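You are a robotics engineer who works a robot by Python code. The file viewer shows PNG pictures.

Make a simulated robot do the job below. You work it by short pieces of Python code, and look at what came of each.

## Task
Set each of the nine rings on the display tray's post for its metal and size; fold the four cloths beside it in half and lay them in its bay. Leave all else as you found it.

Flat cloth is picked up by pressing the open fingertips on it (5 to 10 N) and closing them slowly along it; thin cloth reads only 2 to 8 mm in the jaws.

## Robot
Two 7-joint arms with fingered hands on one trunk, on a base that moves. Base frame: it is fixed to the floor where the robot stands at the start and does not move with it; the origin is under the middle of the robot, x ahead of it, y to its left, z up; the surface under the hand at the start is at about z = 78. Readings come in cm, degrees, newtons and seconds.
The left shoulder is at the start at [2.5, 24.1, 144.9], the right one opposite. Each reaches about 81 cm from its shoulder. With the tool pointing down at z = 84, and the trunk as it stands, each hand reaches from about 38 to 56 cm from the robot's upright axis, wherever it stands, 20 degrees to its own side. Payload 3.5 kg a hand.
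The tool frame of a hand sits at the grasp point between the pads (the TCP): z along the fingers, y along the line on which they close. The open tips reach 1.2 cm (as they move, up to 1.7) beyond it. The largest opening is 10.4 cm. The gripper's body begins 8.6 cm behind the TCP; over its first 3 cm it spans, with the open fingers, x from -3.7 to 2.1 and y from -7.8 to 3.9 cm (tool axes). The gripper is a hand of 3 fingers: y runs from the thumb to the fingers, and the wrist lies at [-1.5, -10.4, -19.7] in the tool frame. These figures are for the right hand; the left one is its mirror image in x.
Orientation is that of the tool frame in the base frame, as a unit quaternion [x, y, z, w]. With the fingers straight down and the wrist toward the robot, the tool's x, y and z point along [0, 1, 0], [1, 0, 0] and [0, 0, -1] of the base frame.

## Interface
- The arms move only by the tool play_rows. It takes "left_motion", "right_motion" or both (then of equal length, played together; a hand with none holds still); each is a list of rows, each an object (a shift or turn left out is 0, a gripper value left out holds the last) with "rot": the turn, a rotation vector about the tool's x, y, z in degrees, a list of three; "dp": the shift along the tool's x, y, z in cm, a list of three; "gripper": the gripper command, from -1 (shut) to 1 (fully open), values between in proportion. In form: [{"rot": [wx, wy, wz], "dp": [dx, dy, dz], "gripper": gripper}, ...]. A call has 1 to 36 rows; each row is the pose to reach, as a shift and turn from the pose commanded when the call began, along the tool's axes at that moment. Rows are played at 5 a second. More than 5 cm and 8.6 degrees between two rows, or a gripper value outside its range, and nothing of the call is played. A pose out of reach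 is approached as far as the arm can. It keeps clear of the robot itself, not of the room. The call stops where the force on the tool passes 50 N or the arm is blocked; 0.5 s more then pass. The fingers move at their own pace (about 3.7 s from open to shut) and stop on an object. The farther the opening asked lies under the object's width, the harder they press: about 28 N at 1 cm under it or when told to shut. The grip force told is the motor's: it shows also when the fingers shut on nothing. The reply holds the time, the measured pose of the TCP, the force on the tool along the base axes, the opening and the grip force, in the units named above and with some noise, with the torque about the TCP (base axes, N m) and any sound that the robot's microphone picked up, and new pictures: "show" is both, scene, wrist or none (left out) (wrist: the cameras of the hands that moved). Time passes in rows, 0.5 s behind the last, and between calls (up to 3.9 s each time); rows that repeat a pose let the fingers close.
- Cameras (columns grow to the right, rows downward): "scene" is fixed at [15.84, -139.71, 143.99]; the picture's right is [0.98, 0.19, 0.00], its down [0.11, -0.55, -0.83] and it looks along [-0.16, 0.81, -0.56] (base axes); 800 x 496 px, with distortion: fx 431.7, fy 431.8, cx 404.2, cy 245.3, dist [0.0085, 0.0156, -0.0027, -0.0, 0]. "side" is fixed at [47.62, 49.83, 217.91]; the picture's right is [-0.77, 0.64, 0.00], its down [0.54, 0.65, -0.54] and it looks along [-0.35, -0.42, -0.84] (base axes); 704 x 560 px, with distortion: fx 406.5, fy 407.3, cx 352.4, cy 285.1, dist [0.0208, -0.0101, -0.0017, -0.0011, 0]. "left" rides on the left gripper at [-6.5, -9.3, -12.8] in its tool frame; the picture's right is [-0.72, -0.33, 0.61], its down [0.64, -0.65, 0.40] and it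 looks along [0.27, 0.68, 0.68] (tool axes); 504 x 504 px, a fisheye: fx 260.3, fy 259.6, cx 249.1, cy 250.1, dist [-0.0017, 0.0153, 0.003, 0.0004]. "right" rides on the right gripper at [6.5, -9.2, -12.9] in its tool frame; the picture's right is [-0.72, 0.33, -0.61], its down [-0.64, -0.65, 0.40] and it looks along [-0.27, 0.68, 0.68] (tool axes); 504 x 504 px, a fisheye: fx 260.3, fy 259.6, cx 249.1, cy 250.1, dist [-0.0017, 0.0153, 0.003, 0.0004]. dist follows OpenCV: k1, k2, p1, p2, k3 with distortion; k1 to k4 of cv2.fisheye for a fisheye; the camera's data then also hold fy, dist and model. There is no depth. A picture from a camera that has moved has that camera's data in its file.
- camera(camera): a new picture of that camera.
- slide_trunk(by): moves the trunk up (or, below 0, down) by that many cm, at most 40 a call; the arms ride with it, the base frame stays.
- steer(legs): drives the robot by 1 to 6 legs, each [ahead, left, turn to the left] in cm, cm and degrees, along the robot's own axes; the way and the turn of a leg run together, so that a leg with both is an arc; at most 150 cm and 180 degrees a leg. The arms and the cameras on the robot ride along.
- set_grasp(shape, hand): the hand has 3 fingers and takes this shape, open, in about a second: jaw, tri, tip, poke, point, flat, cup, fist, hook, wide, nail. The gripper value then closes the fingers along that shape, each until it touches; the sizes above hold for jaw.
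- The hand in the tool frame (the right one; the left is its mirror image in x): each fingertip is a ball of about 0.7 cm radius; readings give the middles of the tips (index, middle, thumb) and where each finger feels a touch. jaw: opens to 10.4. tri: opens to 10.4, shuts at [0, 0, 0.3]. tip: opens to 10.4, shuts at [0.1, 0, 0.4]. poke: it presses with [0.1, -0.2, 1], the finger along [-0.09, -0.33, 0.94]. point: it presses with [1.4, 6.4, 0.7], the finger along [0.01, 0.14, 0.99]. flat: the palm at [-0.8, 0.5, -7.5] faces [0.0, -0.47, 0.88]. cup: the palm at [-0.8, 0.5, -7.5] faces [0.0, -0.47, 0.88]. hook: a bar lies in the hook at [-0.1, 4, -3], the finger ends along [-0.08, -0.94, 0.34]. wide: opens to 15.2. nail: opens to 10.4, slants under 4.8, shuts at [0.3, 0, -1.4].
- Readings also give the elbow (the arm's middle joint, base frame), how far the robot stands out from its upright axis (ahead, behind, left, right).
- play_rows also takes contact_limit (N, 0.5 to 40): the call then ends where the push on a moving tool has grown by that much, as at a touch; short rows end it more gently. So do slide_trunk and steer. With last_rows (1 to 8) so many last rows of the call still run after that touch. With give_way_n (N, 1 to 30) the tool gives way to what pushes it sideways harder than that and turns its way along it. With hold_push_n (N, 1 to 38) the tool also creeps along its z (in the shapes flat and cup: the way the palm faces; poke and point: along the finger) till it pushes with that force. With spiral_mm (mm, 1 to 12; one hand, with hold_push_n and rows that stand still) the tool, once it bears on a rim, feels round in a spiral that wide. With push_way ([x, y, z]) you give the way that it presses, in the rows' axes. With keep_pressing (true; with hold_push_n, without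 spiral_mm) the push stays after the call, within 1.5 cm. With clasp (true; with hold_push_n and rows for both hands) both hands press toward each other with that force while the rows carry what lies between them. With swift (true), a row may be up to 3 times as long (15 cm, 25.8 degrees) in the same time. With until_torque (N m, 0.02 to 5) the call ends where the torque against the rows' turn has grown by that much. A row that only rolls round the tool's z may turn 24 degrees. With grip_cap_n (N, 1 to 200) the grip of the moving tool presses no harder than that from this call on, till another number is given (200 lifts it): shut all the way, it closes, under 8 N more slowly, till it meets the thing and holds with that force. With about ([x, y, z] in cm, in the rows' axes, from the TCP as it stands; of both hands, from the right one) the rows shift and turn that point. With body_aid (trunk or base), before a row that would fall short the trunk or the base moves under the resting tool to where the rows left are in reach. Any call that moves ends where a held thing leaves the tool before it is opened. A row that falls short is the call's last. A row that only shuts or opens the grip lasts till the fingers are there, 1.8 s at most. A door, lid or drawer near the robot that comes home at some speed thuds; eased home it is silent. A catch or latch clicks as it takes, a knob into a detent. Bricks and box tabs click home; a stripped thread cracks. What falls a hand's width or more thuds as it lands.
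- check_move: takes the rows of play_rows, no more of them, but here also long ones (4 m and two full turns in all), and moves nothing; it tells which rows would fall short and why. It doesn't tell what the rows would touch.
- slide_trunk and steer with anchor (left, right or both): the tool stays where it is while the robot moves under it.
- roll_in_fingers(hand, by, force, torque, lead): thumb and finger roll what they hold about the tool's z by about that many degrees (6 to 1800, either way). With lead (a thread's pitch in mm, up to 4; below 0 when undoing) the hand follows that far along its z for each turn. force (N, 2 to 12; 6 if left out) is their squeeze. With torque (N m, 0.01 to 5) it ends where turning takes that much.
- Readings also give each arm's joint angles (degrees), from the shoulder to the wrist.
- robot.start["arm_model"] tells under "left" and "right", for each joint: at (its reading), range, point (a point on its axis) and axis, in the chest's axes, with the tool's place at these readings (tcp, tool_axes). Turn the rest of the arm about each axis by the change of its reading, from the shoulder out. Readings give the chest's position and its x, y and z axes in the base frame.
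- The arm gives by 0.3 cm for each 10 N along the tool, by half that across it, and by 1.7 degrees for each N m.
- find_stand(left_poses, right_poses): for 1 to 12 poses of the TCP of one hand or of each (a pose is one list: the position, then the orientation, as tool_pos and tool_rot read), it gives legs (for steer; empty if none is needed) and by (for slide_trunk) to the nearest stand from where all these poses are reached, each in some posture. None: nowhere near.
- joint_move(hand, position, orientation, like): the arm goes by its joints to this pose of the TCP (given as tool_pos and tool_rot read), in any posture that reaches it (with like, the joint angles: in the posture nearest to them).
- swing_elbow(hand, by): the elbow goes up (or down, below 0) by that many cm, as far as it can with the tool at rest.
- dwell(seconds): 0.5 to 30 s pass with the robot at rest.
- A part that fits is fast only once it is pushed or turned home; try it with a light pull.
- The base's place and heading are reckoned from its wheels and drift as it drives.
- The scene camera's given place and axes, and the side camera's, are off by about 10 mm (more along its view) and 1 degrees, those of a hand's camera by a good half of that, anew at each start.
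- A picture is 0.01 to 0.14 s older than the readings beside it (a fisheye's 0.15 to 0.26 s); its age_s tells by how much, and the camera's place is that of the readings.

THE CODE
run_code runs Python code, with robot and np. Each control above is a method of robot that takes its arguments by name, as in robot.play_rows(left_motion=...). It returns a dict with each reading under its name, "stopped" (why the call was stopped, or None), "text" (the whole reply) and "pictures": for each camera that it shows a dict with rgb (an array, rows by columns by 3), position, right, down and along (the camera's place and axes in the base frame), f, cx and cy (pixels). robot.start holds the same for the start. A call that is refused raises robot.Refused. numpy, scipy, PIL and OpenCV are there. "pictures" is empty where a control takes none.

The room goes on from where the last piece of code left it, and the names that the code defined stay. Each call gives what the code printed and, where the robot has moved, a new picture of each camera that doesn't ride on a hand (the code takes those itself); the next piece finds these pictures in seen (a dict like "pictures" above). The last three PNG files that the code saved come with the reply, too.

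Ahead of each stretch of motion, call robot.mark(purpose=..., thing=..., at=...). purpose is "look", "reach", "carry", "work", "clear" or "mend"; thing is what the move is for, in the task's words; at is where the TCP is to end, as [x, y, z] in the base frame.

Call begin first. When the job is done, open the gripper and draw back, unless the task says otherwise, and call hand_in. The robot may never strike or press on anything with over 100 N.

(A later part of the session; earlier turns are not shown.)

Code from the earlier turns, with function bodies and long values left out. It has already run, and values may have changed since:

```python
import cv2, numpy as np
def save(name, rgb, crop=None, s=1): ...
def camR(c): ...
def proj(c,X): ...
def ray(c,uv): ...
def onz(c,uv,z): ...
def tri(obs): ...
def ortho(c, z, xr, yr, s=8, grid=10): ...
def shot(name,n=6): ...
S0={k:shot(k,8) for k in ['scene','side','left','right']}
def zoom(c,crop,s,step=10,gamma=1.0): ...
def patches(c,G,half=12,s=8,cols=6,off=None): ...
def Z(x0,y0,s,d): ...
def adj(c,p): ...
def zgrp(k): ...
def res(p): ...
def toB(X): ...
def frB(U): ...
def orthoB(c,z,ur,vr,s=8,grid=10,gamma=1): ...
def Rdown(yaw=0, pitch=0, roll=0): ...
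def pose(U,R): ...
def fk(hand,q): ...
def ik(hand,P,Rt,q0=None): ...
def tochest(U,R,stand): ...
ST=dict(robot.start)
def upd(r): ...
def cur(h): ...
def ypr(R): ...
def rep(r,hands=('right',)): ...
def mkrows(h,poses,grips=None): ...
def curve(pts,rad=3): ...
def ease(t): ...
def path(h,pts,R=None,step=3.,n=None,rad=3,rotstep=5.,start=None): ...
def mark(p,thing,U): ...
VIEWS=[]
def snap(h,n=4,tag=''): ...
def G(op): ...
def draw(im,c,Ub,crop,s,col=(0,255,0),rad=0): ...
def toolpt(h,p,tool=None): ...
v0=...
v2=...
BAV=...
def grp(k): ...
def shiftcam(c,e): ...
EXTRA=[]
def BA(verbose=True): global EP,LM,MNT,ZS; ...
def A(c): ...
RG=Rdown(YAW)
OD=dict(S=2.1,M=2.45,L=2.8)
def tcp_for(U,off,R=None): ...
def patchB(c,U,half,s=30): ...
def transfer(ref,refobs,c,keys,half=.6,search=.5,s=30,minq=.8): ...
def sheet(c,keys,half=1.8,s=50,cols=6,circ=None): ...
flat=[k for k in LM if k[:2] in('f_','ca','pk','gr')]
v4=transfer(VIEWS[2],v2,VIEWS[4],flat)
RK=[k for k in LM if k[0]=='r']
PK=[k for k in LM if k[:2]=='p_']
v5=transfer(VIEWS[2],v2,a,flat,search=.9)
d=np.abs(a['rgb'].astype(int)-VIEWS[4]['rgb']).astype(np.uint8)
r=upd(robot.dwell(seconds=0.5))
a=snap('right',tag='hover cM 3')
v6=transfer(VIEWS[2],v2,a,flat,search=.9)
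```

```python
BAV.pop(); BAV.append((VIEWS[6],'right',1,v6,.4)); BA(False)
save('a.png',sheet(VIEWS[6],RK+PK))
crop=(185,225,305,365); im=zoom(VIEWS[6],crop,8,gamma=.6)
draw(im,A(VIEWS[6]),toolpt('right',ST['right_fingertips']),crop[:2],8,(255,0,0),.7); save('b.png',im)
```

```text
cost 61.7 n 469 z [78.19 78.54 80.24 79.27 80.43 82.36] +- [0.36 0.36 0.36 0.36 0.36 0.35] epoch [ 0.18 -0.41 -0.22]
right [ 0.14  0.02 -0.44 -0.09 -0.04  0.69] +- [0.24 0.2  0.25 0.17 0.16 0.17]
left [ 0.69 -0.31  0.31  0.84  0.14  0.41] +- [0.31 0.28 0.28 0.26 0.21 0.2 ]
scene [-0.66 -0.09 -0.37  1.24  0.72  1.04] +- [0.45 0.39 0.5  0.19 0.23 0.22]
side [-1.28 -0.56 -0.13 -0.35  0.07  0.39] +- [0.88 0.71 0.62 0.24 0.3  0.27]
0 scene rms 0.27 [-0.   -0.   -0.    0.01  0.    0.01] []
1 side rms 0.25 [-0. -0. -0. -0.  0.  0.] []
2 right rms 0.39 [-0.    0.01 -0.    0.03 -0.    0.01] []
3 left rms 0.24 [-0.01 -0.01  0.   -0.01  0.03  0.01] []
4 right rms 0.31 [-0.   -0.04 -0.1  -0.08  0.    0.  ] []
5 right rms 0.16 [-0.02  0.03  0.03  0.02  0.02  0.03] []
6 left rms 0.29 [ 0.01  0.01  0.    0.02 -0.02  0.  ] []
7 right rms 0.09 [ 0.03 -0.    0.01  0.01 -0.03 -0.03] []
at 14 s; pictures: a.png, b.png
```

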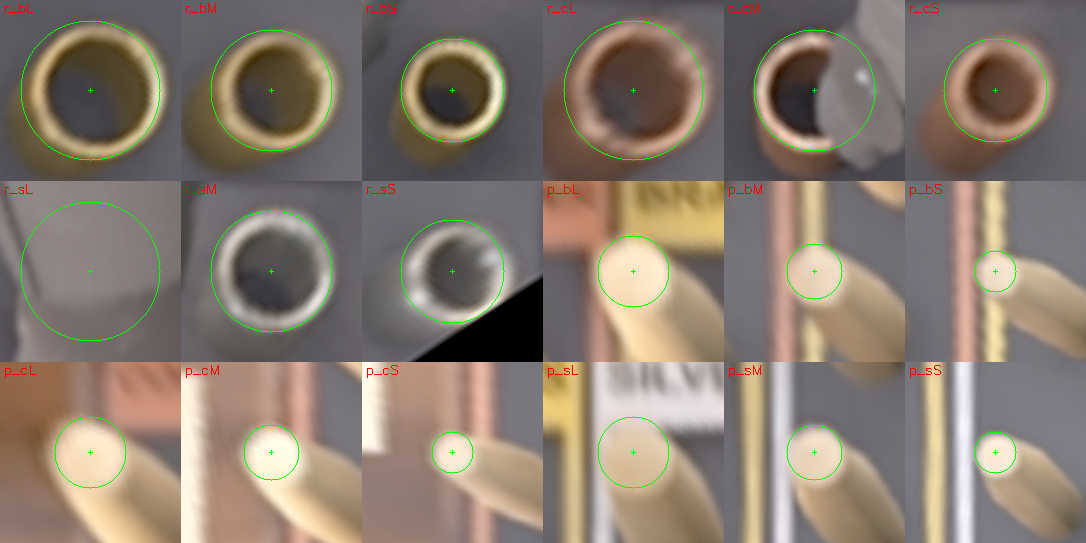

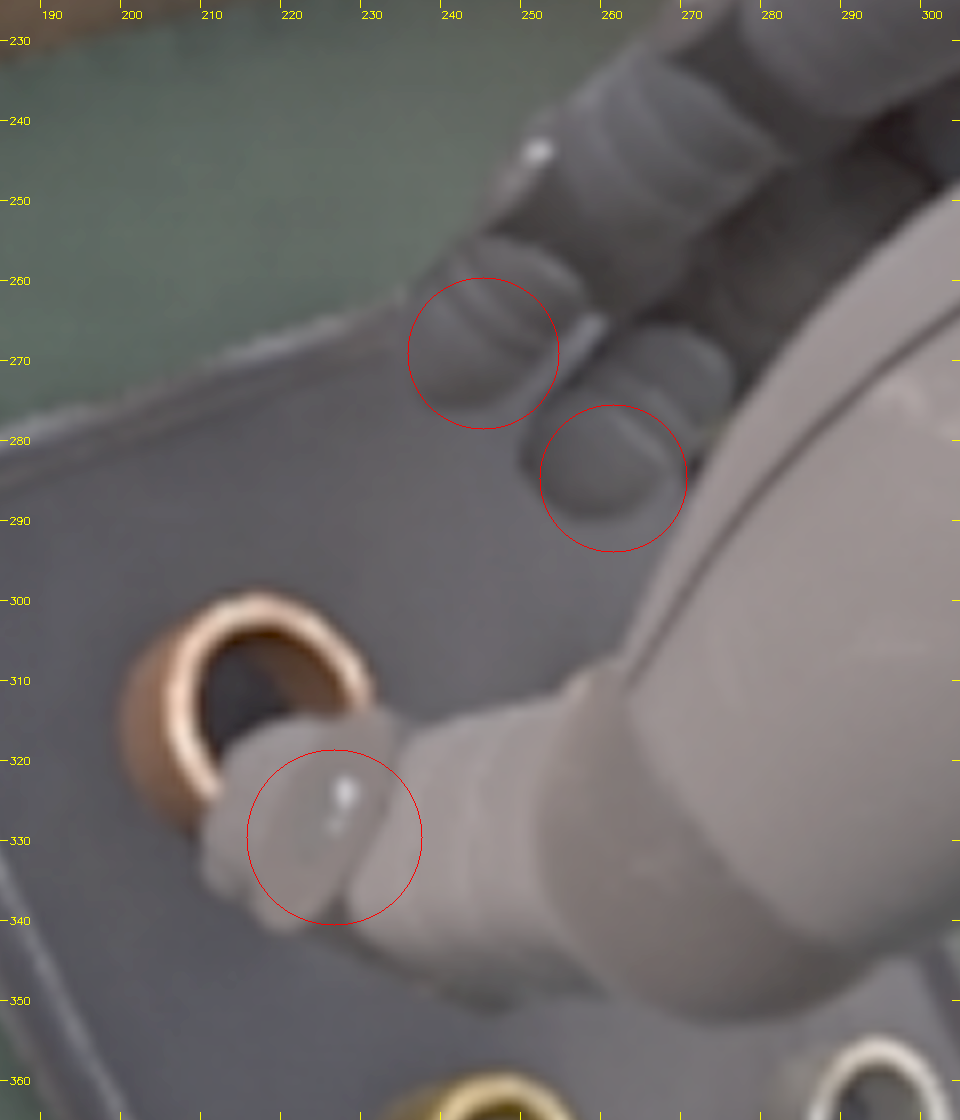

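```python
from scipy.ndimage import map_coordinates
def ringfit(ca,U,od,search=.6,mask=None):
    g=cv2.cvtColor(ca['rgb'],cv2.COLOR_RGB2GRAY).astype(float); g=np.log(g+10)
    th=np.linspace(0,2*np.pi,48,endpoint=False); cs=np.c_[np.cos(th),np.sin(th),0*th]
    def sc(C):
        v=[]
        for rr in (od/2-.125,od/2-.38,od/2+.13):
            uv=proj(ca,frB(C+cs*rr)); v.append(map_coordinates(g,[uv[:,1],uv[:,0]],order=1))
        w=np.clip(v[0]-v[1],-.2,.7)+np.clip(v[0]-v[2],-.2,.7)
        if mask is not None:
            uv=proj(ca,frB(C+cs*(od/2-.125))); w=w*(1-map_coordinates(mask.astype(float),[uv[:,1],uv[:,0]],order=1))
        return w.mean()
    best=np.array(U,float)
    for rng,stp in ((search,.08),(.08,.015)):
        d=np.arange(-rng,rng+1e-9,stp); cand=[best+[a,b,0] for a in d for b in d]; q=[sc(C) for C in cand]; best=cand[int(np.argmax(q))]
    return best,max(q)
for c,o,ks in ((VIEWS[6],v6,[k for k in RK if k!='r_sL']),(VIEWS[2],v2,['r_cM','r_sL','r_sM','r_bS'])):
    for k in ks:
        C,q=ringfit(A(c),LM[k],OD[k[3]]); print(k,C-LM[k],round(q,2)); o[k]=tuple(proj(A(c),frB(C))[0])
for k in PK: v6[k]=tuple(proj(A(VIEWS[6]),frB(LM[k]+[-.02,0,0]))[0])
TIPOBS=[(VIEWS[6],0,(243.5,267.1)),(VIEWS[6],1,(259,281)),(VIEWS[6],2,(221.3,325.4)),(VIEWS[2],0,(264.4,258.9)),(VIEWS[2],2,(237.1,324))]
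def f_tips(M,zs): return np.concatenate([(proj(adj(c,M[c['hand']]),frB(toolpt(None,c['tips'][i],c['tool'])))[0]-uv)/1.2 for c,i,uv in TIPOBS])
EXTRA[:]=[f_tips]
BAV[4]=(VIEWS[0],'right',1,v0,1.0)
BA(); print(f_tips(MNT,ZS)*1.2)
```

```text
r_bL [-0.02 -0.15  0.  ] 1.28
r_bM [-0.02 -0.12  0.  ] 1.14
r_bS [-0.03 -0.05  0.  ] 1.4
r_cL [ 0.05 -0.18  0.  ] 0.87
r_cM [-0.06  0.03  0.  ] 0.93
r_cS [ 0.04 -0.11  0.  ] 1.07
r_sM [ 0.   -0.07  0.  ] 1.14
r_sS [-0.03 -0.08  0.  ] 0.92
r_cM [0.1  0.02 0.  ] 1.19
r_sL [0.1  0.03 0.  ] 0.9
r_sM [ 0.15 -0.06  0.  ] 0.68
r_bS [ 0.13 -0.02  0.  ] 1.17
cost 58.6 n 513 z [78.28 78.64 80.33 79.38 80.51 82.46] +- [0.16 0.16 0.17 0.16 0.17 0.15] epoch [ 0.14 -0.35 -0.24]
right [ 0.36  0.23 -0.48 -0.07 -0.13  0.63] +- [0.07 0.08 0.17 0.16 0.14 0.16]
left [ 0.84 -0.5   0.17  0.77  0.11  0.38] +- [0.25 0.23 0.21 0.26 0.2  0.2 ]
scene [-1.02 -0.12 -0.8   1.25  0.65  0.98] +- [0.4  0.33 0.46 0.19 0.23 0.22]
side [-1.31 -0.67 -0.18 -0.38  0.08  0.27] +- [0.88 0.71 0.63 0.24 0.3  0.27]
0 scene rms 0.27 [-0.   -0.   -0.    0.01  0.    0.01] []
1 side rms 0.25 [-0. -0. -0. -0.  0.  0.] []
2 right rms 0.42 [ 0.    0.   -0.01  0.03 -0.02  0.02] [('T_NR', array([-1.27, -0.04]))]
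3 left rms 0.23 [-0.   -0.01  0.   -0.    0.03  0.01] []
4 right rms 0.42 [-0.01 -0.03 -0.04 -0.1   0.05  0.  ] []
5 right rms 0.14 [ 0.01 -0.    0.06  0.01 -0.02  0.  ] []
6 left rms 0.29 [ 0.01  0.    0.    0.02 -0.02  0.  ] []
7 right rms 0.08 [-0.01  0.01 -0.    0.   -0.01 -0.02] []
T_FL [83.33 15.83 80.33]
T_FR [ 83.47 -29.47  80.33]
T_NL [65.62 15.33 80.33]
T_NR [ 65.48 -29.48  80.33]
p_bL [ 76.92 -21.58  82.46]
p_bM [ 72.34 -21.56  82.46]
p_bS [ 67.75 -21.57  82.46]
p_cL [ 76.96 -16.86  82.46]
p_cM [ 72.37 -16.79  82.46]
p_cS [ 67.71 -16.81  82.46]
p_sL [ 76.93 -26.28  82.46]
p_sM [ 72.33 -26.33  82.46]
p_sS [ 67.75 -26.34  82.46]
r_bL [ 70.04 -46.78  79.38]
r_bM [ 69.84 -51.8   79.38]
r_bS [ 70.22 -41.79  79.38]
r_cL [ 74.55 -54.49  79.38]
r_cM [ 70.44 -36.75  79.38]
r_cS [ 74.74 -49.47  79.38]
r_sL [ 75.16 -39.46  79.38]
r_sM [ 74.94 -44.46  79.38]
r_sS [ 69.66 -56.76  79.38]
[-1.44 -1.02 -0.61  0.8   1.76  0.7  -0.24  1.12  2.28 -0.31]
at 14 s; pictures: none, as the robot has not moved
```

```python
def play(poses,grips=None,h='right',**kw):
    r=upd(robot.play_rows(**{h+'_motion':mkrows(h,poses,grips)},**kw)); return r
U=tcp_for([*LM['r_cM'][:2],0],[-.15,0,0])
zs=[81.8,81.3,80.8,80.4,80.1,79.9,79.7,79.55,79.4,79.25]
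U0,_=cur('right')
pp=[(np.r_[U0[:2]+(U[:2]-U0[:2])*min(1,(i+1)/2),z],RG) for i,z in enumerate(zs)]
r=play(pp,contact_limit=3); print(r['text'][:200]); rep(r); print([k for k in r if 'touch' in k])
a=snap('right',tag='down cM')
crop=(185,225,305,365); im=zoom(a,crop,7,gamma=.6)
draw(im,A(a),toolpt('right',ST['right_fingertips']),crop[:2],7,(255,0,0),.7); save('b.png',im)
```

```text
time_s: 16.6
left_tool_pos: [46.86, 3.03, 93.0]
left_tool_rot: [0.701, 0.701, 0.09, 0.092]
left_ft_force: [0.1, 0.6, -0.4]
left_torque: [-0.06, -0.04, -0.05]
left_opening: 10.35
left_finger_force: 0.0
t 16.6 stopped: stopped in row 10 (right hand): the force on the tool changed by as much as was asked; the commanded pose now lies on the row's line, as far along as the tool got
  right U [ 70.37 -36.59  79.64] ypr [30.11  0.08 -0.09] F [ 0.62 -0.16  1.4 ] open 3.33 grip 0.1 tips [[0.64, 2.53, 0.45], [-1.09, 2.35, 0.38], [0.05, -2.52, 0.23]] q [13.2, 33.6, 18.6, 93.5, 43.9, -72.5, -20.1]
['right_touch']
at 17 s; pictures: scene, side, b.png
```

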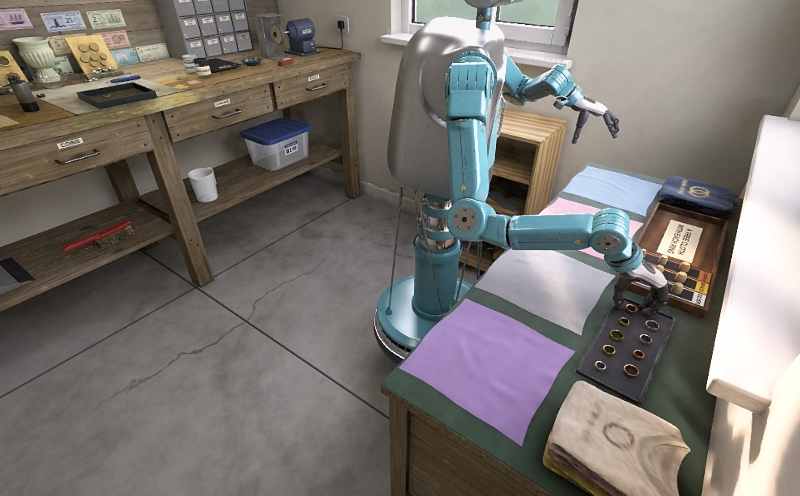

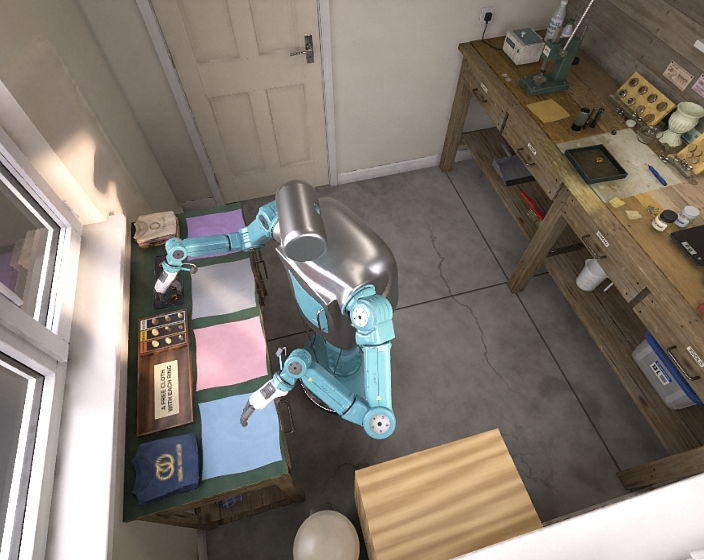

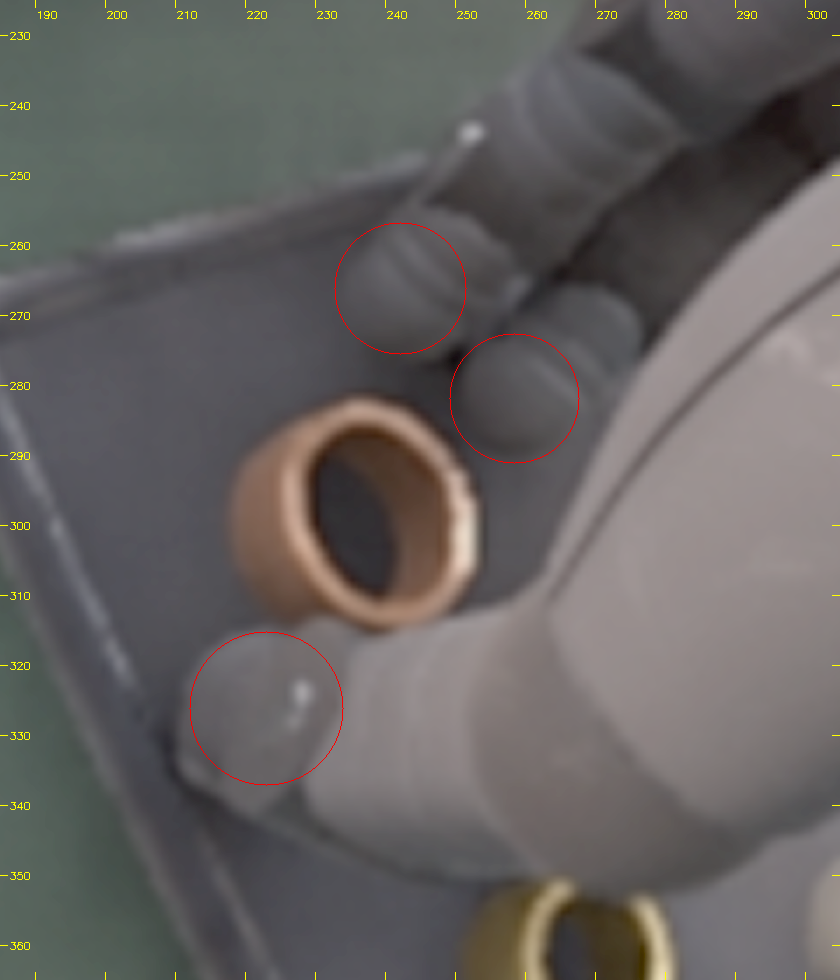

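```python
print(ST['right_touch'])
C,q=ringfit(A(VIEWS[-1]),LM['r_cM'],2.45); U,R=cur('right'); print('ring',C,q,'in tool',R.T@frB(C-U))
mark('reach','medium copper ring',U)
r=upd(robot.play_rows(right_motion=[dict(dp=[0,0,-.05],gripper=0.0*0+G(3.33)),dict(dp=[0,0,-.05],gripper=-1)],grip_cap_n=8)); rep(r); print(r.get('right_touch'))
a=snap('right',tag='grip cM')
crop=(185,225,305,365); im=zoom(a,crop,7,gamma=.6)
draw(im,A(a),toolpt('right',ST['right_fingertips']),crop[:2],7,(255,0,0),.7); save('b.png',im)
```

```text
[None, None, [0.32, -2.79, 1.21]]
ring [ 70.44 -36.73  79.38] 1.1716390727163881 in tool [-0.16 -0.01  0.26]
t 18.2 stopped: None
  right U [ 70.36 -36.58  79.65] ypr [30.11  0.08 -0.09] F [ 0.89 -0.04  1.4 ] open 1.55 grip 5.9 tips [[0.64, 1.49, 0.38], [-1.09, 1.5, 0.41], [0.04, -1.59, 0.29]] q [13.1, 33.6, 18.7, 93.5, 43.9, -72.5, -20.1]
[[0.41, 1.1, 0.4], [-0.74, 1.01, 0.41], [-0.1, -1.06, 0.26]]
at 18 s; pictures: scene, side, b.png
```

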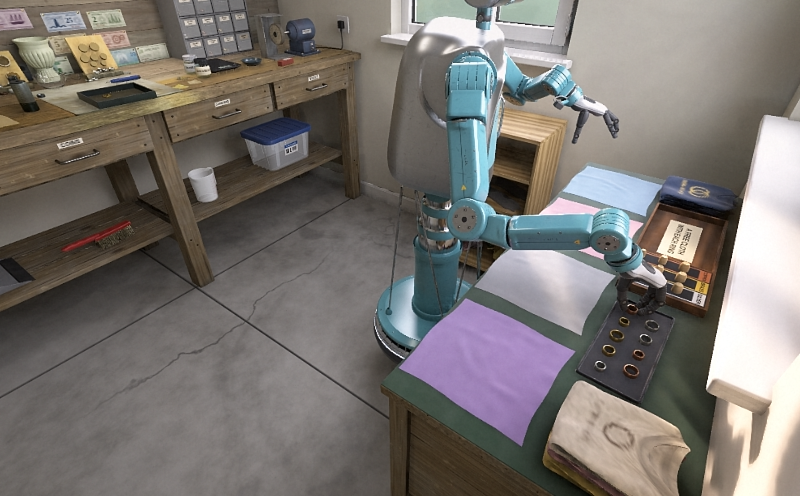

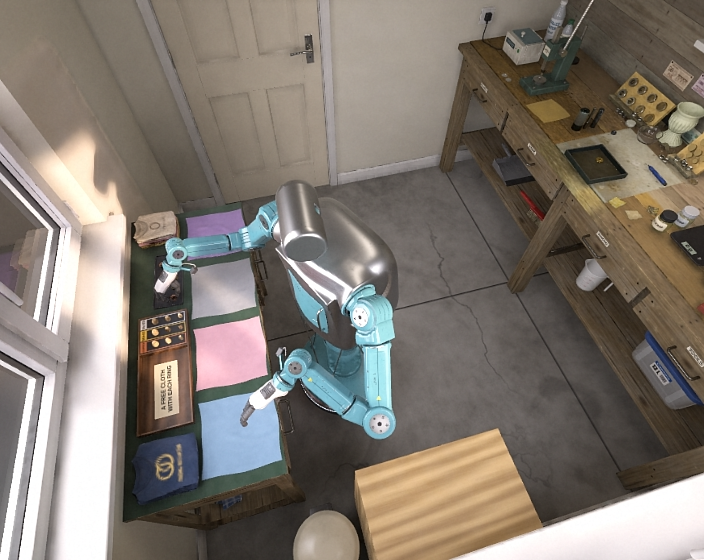

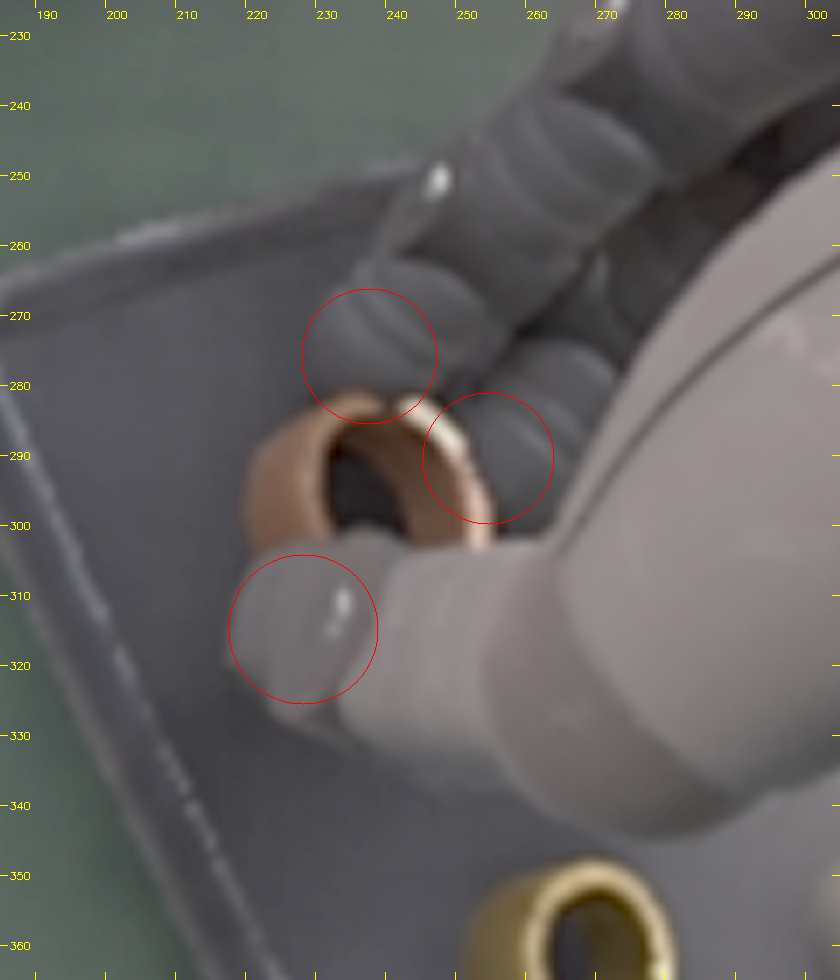

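```python
def ease(t): return 10*t**3-15*t**4+6*t**5
def circ3(P):
    P=np.array(P,float)[:,:2]; M=2*(P[1:]-P[0]); b=(P[1:]**2).sum(1)-(P[0]**2).sum(); c=np.linalg.solve(M,b); return c,np.linalg.norm(P[0]-c)
print(circ3(ST['right_touch']),circ3(ST['right_fingertips']))
def overlay_ring(im,c,ctr_tool,od,crop,s,col=(0,255,0),h=.85):
    th=np.linspace(0,2*np.pi,40)
    for rr,dz in ((od/2,0),(od/2-.25,0),(od/2,h)):
        Pt=np.c_[ctr_tool[0]+rr*np.cos(th),ctr_tool[1]+rr*np.sin(th),np.full(40,ctr_tool[2]+dz)]
        for uv in (proj(A(c),frB(toolpt(None,Pt,c['tool'])))-crop[:2])*s: cv2.circle(im,tuple(int(round(x)) for x in uv),1,col,-1)
def overlay_circ(im,c,U,rr,crop,s,col=(255,0,0)):
    th=np.linspace(0,2*np.pi,24)
    for uv in (proj(A(c),frB(np.c_[U[0]+rr*np.cos(th),U[1]+rr*np.sin(th),np.full(24,U[2])]))-crop[:2])*s: cv2.circle(im,tuple(int(round(x)) for x in uv),1,col,-1)
RP=Rdown(42); off=np.array([-.15,.1,0])
Up=tcp_for([*LM['p_cM'][:2],84.2],off,RP)
U,R=cur('right')
mark('carry','medium copper ring',[*Up[:2],82])
pp=path('right',[[U[0],U[1],85.2],[Up[0],Up[1],85.2],Up],RP,n=14,rad=3)
r=play(pp); rep(r); print(r.get('right_touch'))
a=snap('right',tag='over cM')
crop=(150,200,320,380); im=zoom(a,crop,6,gamma=.7); overlay_ring(im,a,[-.15,.1,.27],2.45,crop,6)
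PT=dict(S=.43,M=.58,L=.72)
for k in PK: overlay_circ(im,a,LM[k],PT[k[3]],crop,6)
save('b.png',im); save('a.png',a['rgb'],s=2)
```

```text
(array([-0.09,  0.08]), np.float64(1.1375510611606818)) (array([-0.23,  0.06]), np.float64(1.674134993874574))
t 21.2 stopped: None
  right U [ 72.21 -16.69  84.26] ypr [41.77  0.32 -0.05] F [ 0.4  -0.15  1.1 ] open 1.56 grip 6.0 tips [[0.64, 1.49, 0.38], [-1.09, 1.5, 0.41], [0.04, -1.59, 0.29]] q [35.5, 24.2, -6.3, 91.5, 33.9, -78.8, -9.8]
[[0.4, 1.1, 0.36], [-0.88, 1.03, 0.36], [-0.12, -1.03, 0.35]]
at 21 s; pictures: scene, side, b.png, a.png
```

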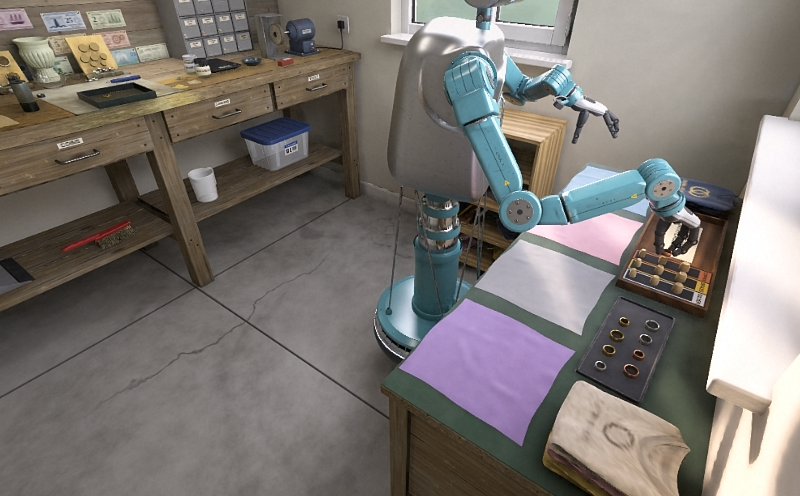

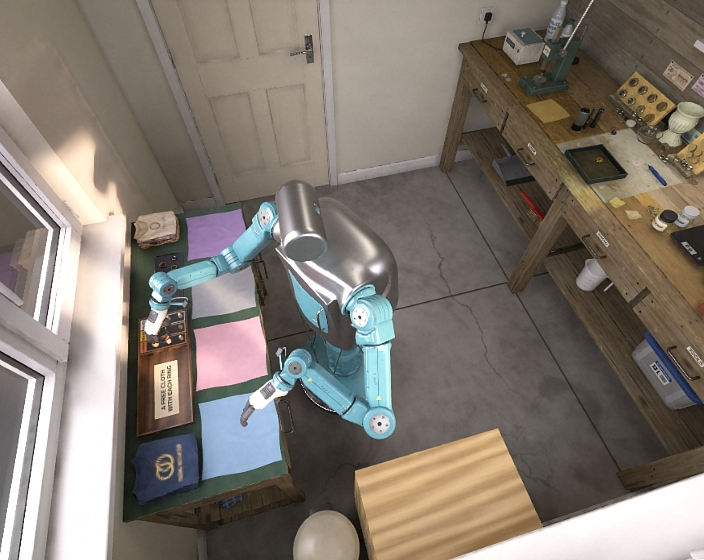

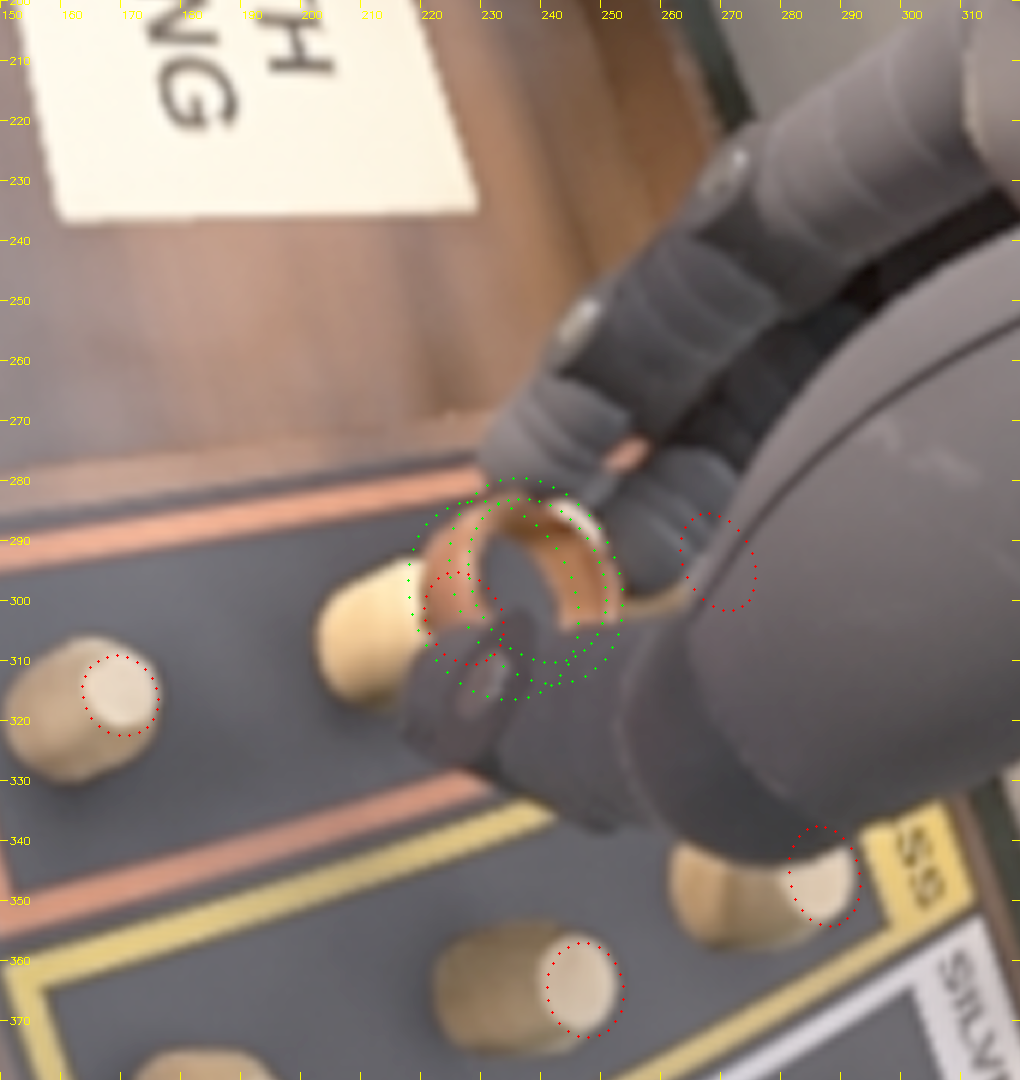

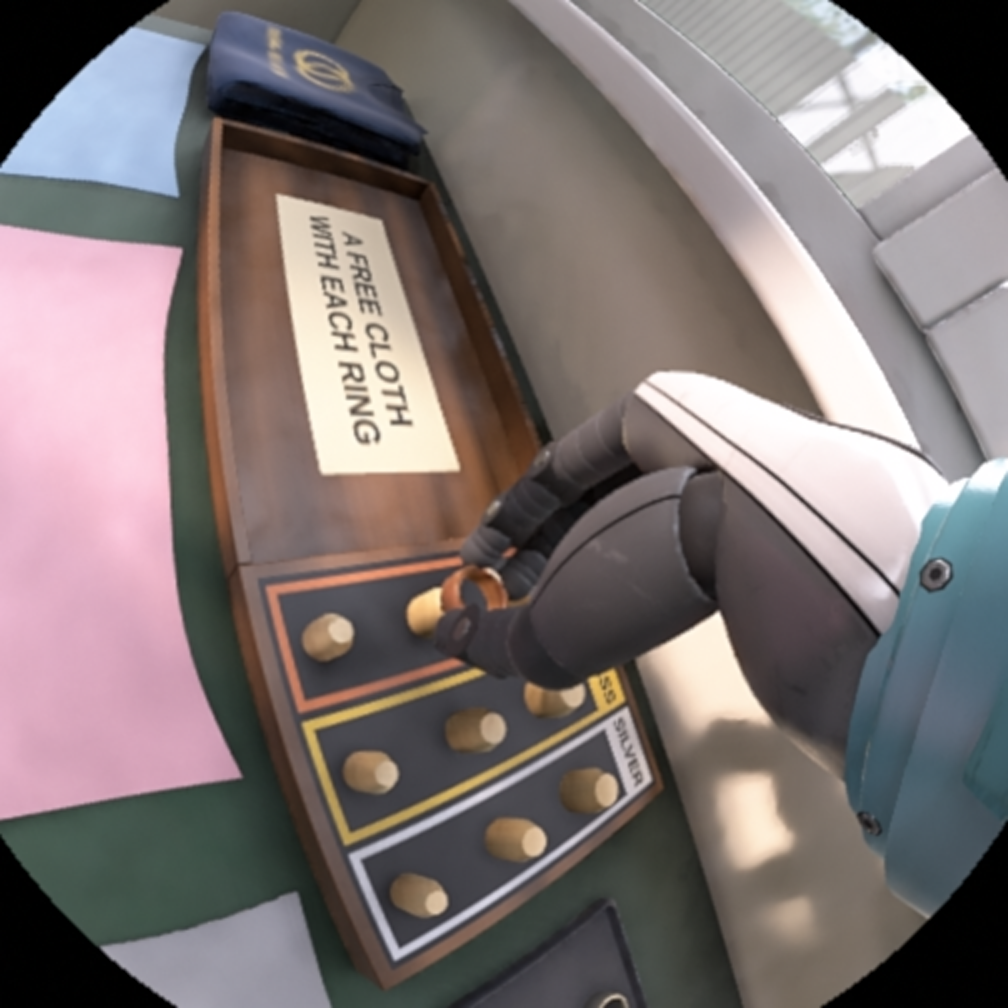

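```python
Up=tcp_for([*LM['p_cM'][:2],0],[-.19,.08,0],RP); print(Up)
pp=[(np.r_[Up[:2],z],RP) for z in (83.9,83.5,83.1,82.7,82.3,82.0,81.8)]
r=play(pp,contact_limit=3); rep(r); print(r.get('right_touch'))
a=snap('right',tag='on cM')
crop=(150,200,320,380); im=zoom(a,crop,6,gamma=.7); overlay_ring(im,a,[-.19,.08,.27],2.45,crop,6)
for k in PK: overlay_circ(im,a,LM[k],PT[k[3]],crop,6)
save('b.png',im)
```

```text
[ 72.18 -16.7    0.  ]
t 23.1 stopped: None
  right U [ 72.15 -16.71  81.77] ypr [42.34 -0.23  0.12] F [0.29 0.57 0.5 ] open 1.56 grip 5.8 tips [[0.64, 1.49, 0.38], [-1.09, 1.5, 0.41], [0.04, -1.59, 0.29]] q [34.1, 22.9, -5.8, 88.6, 33.1, -75.9, -12.4]
[[0.41, 1.07, 0.5], [-0.89, 0.96, 0.42], [-0.18, -1.06, 0.35]]
at 23 s; pictures: scene, side, b.png
```

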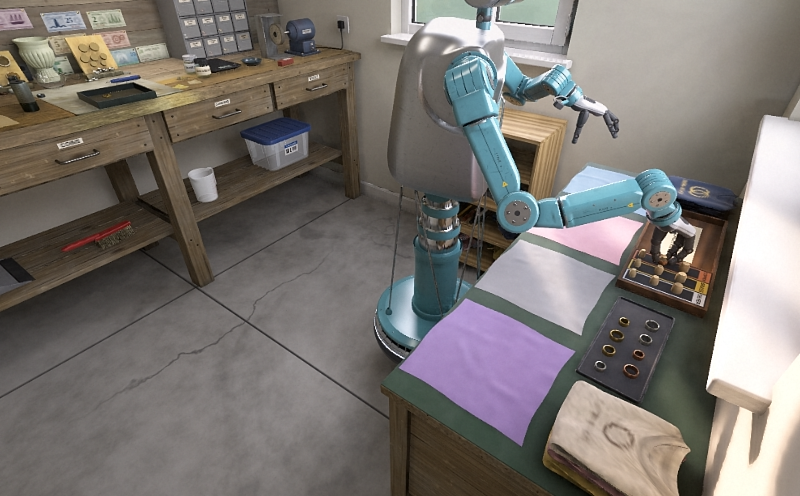

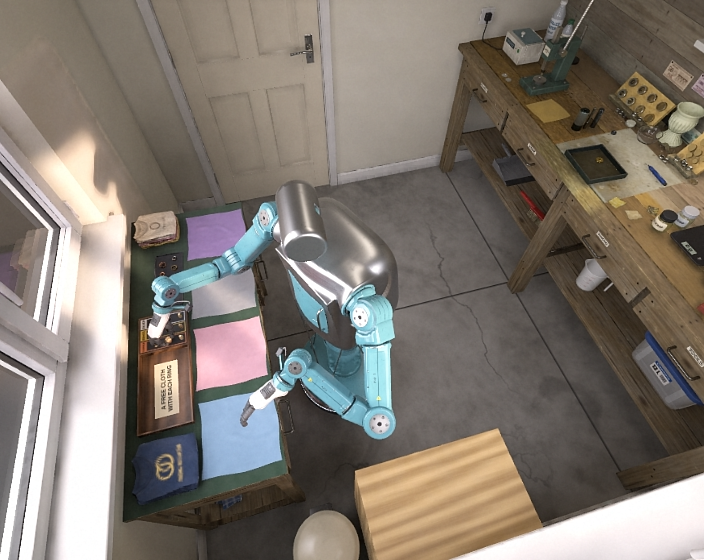

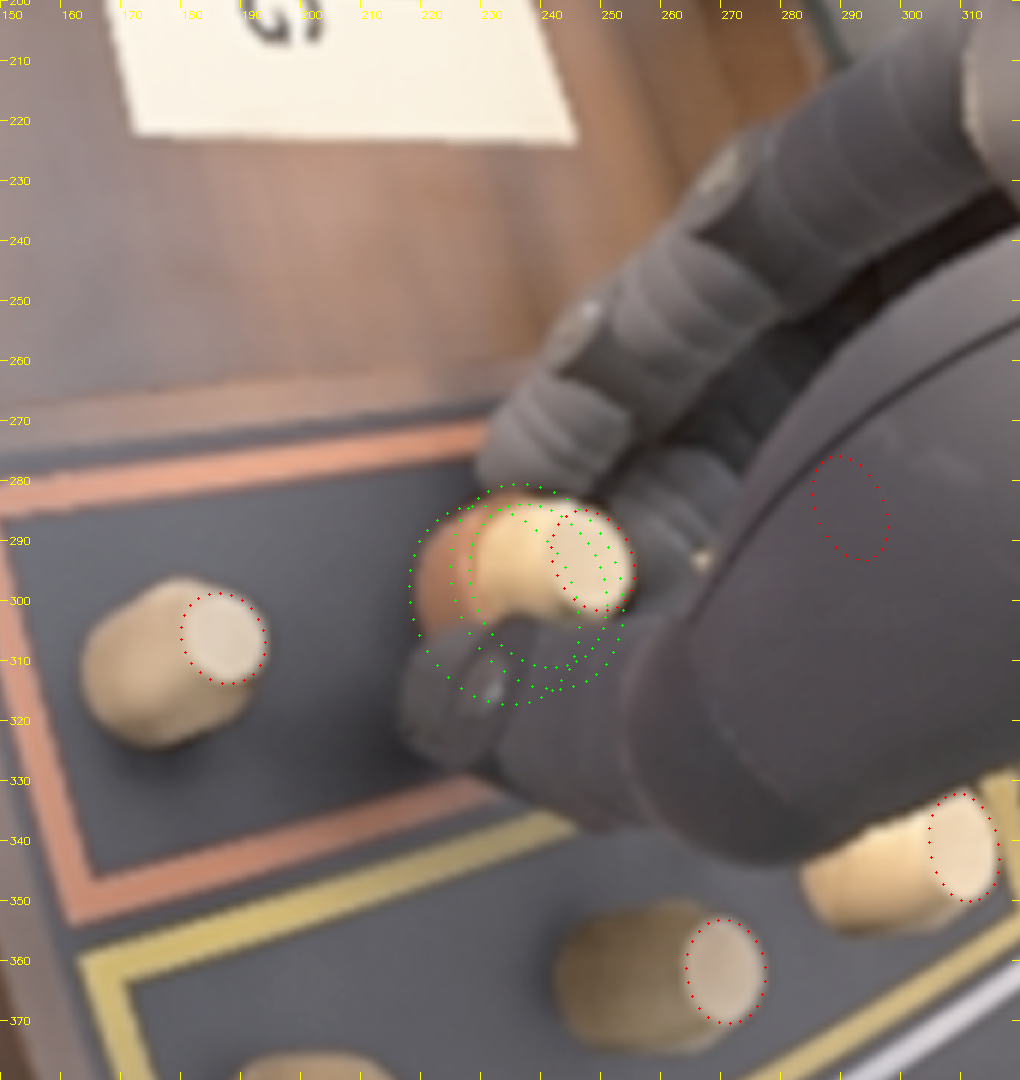

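```python
OPEN=dict(S=2.6,M=2.9,L=3.1)
ZTR=85.2; ZPICK=79.72; ZHOV=81.2
def release_and_go(prev,k,yaw=30,op=None,bias=(0,0)):
    R=Rdown(yaw); U,Rc=cur('right')
    mark('clear',NAME(prev),[U[0],U[1],ZTR])
    r=upd(robot.play_rows(right_motion=[dict(gripper=G(ST['right_opening']+.95))]))
    U,Rc=cur('right')
    Ut=tcp_for([*LM['r_'+k][:2],ZHOV],[-.2+bias[0],.05+bias[1],0],R)
    mark('reach',NAME(k),[*Ut[:2],ZPICK])
    d=np.linalg.norm(Ut[:2]-U[:2]); n=int(np.ceil((d+7)*1.875/4.2))
    pp=path('right',[[U[0],U[1],ZTR],[Ut[0],Ut[1],ZTR],Ut],R,n=n,rad=2.2)
    g=[G(op or OPEN[k[1]]) if (p[0][2]>84.3 or i>n/2) else None for i,p in enumerate(pp)]
    r=play(pp,g); rep(r); return r
def NAME(k): return dict(S='small',M='medium',L='large')[k[1]]+' '+dict(c='copper',b='brass',s='silver')[k[0]]+' ring'
def hovercheck(k,name='a.png'):
    a=snap('right',tag='hover '+k); U,R=cur('right')
    crop=(150,215,330,395); im=zoom(a,crop,4.5,gamma=.7,step=0)
    overlay_circ(im,a,LM['r_'+k],OD[k[1]]/2,crop,4.5,(0,255,0))
    save(name,np.hstack([im,cv2.resize(a['rgb'],(810,810),interpolation=cv2.INTER_CUBIC)]))
    C,q=ringfit(A(a),LM['r_'+k],OD[k[1]],search=.3); print('ring seen vs map',C-LM['r_'+k],round(q,2),'map in tool',R.T@frB(LM['r_'+k]-U))
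r=release_and_go('cM','bS'); hovercheck('bS')
```

```text
t 28.0 stopped: None
  right U [ 70.03 -41.62  81.21] ypr [30.04 -0.16  0.01] F [-0.16  0.36  1.5 ] open 2.41 grip 0.1 tips [[0.57, 1.91, 0.44], [-1.17, 1.99, 0.4], [-0.04, -2.1, 0.26]] q [10.4, 37.9, 24.8, 91.7, 50.2, -74.3, -24.8]
ring seen vs map [ 0.3  -0.38  0.  ] 0.09 map in tool [-0.24  0.09  1.83]
at 28 s; pictures: scene, side, a.png
```

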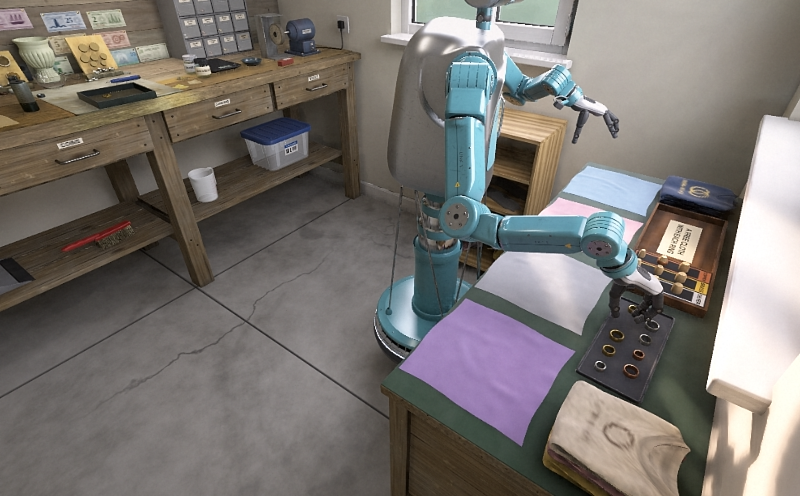

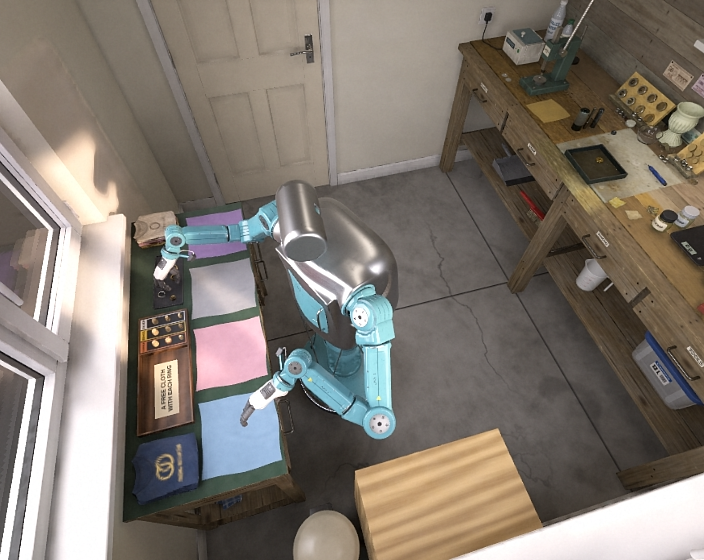

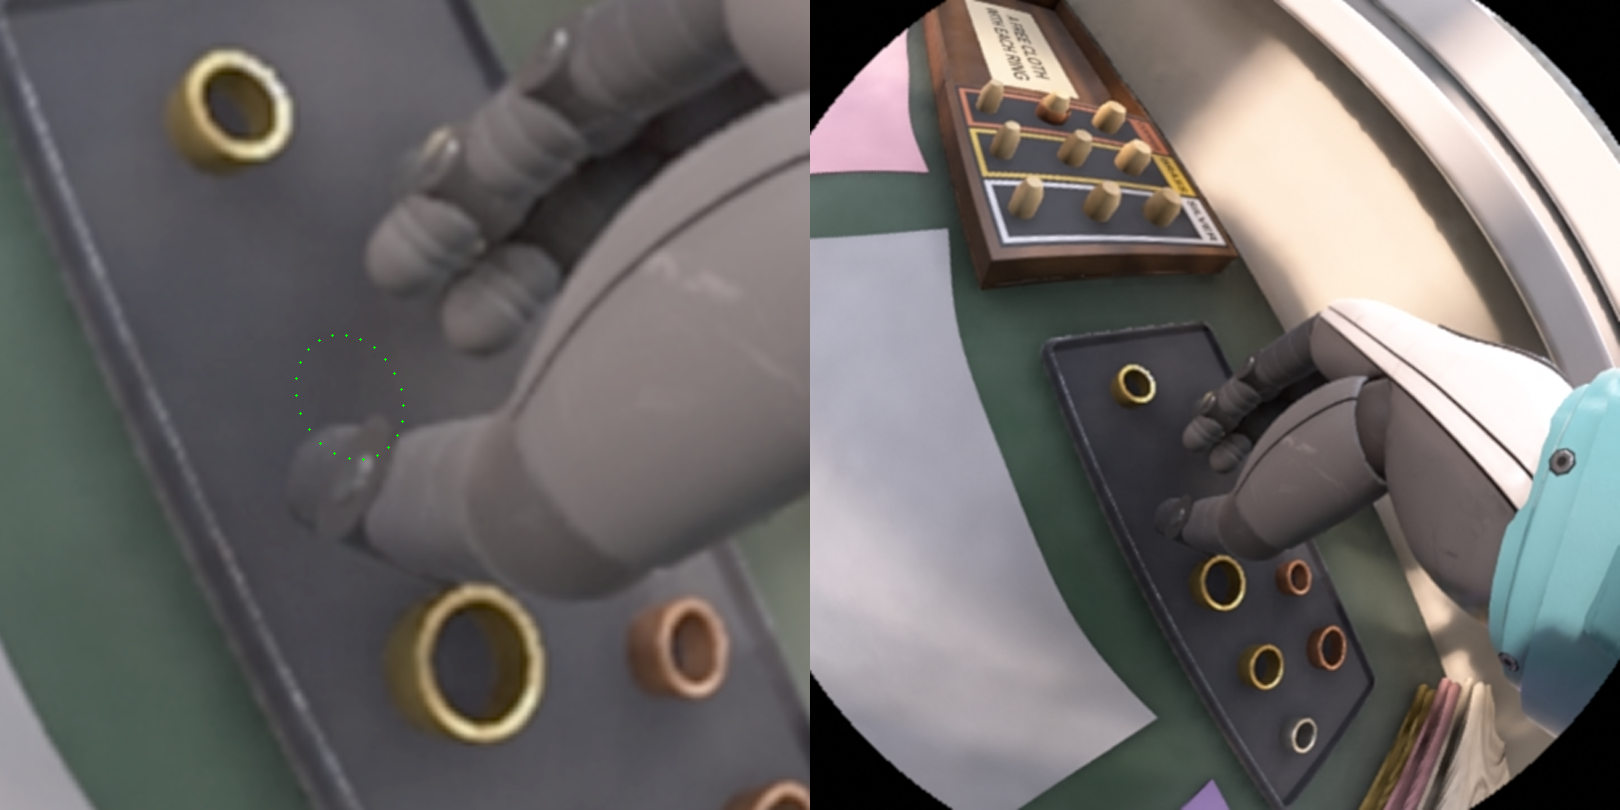

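```python
a=VIEWS[-1]; print(r['text'][-600:])
sc=shot('scene',6); sc['name']='scene'; sd=shot('side',6); sd['name']='side'
save('a.png',np.vstack([orthoB(A(c),79.38,(65,80),(-60,-30),30,grid=5,gamma=.7) for c in (VIEWS[6],a)]))
save('b.png',np.hstack([zoom(c,(570,285,690,410),6,gamma=.7) for c in (S0['scene'],sc)]))
for k in RK:
    C,q=ringfit(A(a),LM[k],OD[k[3]],search=.4); print(k,C-LM[k],round(q,2))
```

```text
0, 0.4, 1.5]
right_torque: [-0.08, 0.09, -0.01]
right_opening: 2.41
right_finger_force: 0.1
right_shape: jaw
right_fingertips: [[0.57, 1.91, 0.44], [-1.17, 1.99, 0.4], [-0.04, -2.1, 0.26]]
right_joint angles: [10.4, 37.9, 24.8, 91.7, 50.2, -74.3, -24.8]
right_elbow: [11.5, -58.7, 94.6]
right joints allow a turn about the tool's z of: [190.0, -90.0]
trunk travel left (down, up): [-27.3, 48.1]
robot x, y, heading: [0.92, -15.02, -0.1]
stands out: [53.0, 24.0, 52.0, 59.0]
chest position: [6.27, -15.12, 117.91]
chest axes: [[0.9887, -0.0018, -0.1499], [0.0018, 1.0, 0.0], [0.1499, -0.0003, 0.9887]]
r_bL [0.03 0.02 0.  ] 1.37
r_bM [0.03 0.05 0.  ] 1.31
r_bS [ 0.3  -0.38  0.  ] 0.09
r_cL [0.05 0.02 0.  ] 1.04
r_cM [0.2  0.42 0.  ] 0.47
r_cS [0.05 0.04 0.  ] 1.09
r_sL [ 0.46 -0.22  0.  ] 0.15
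r_sM [-0.48 -0.05  0.  ] 0.06
r_sS [-0.    0.01  0.  ] 1.26
at 28 s; pictures: a.png, b.png
```

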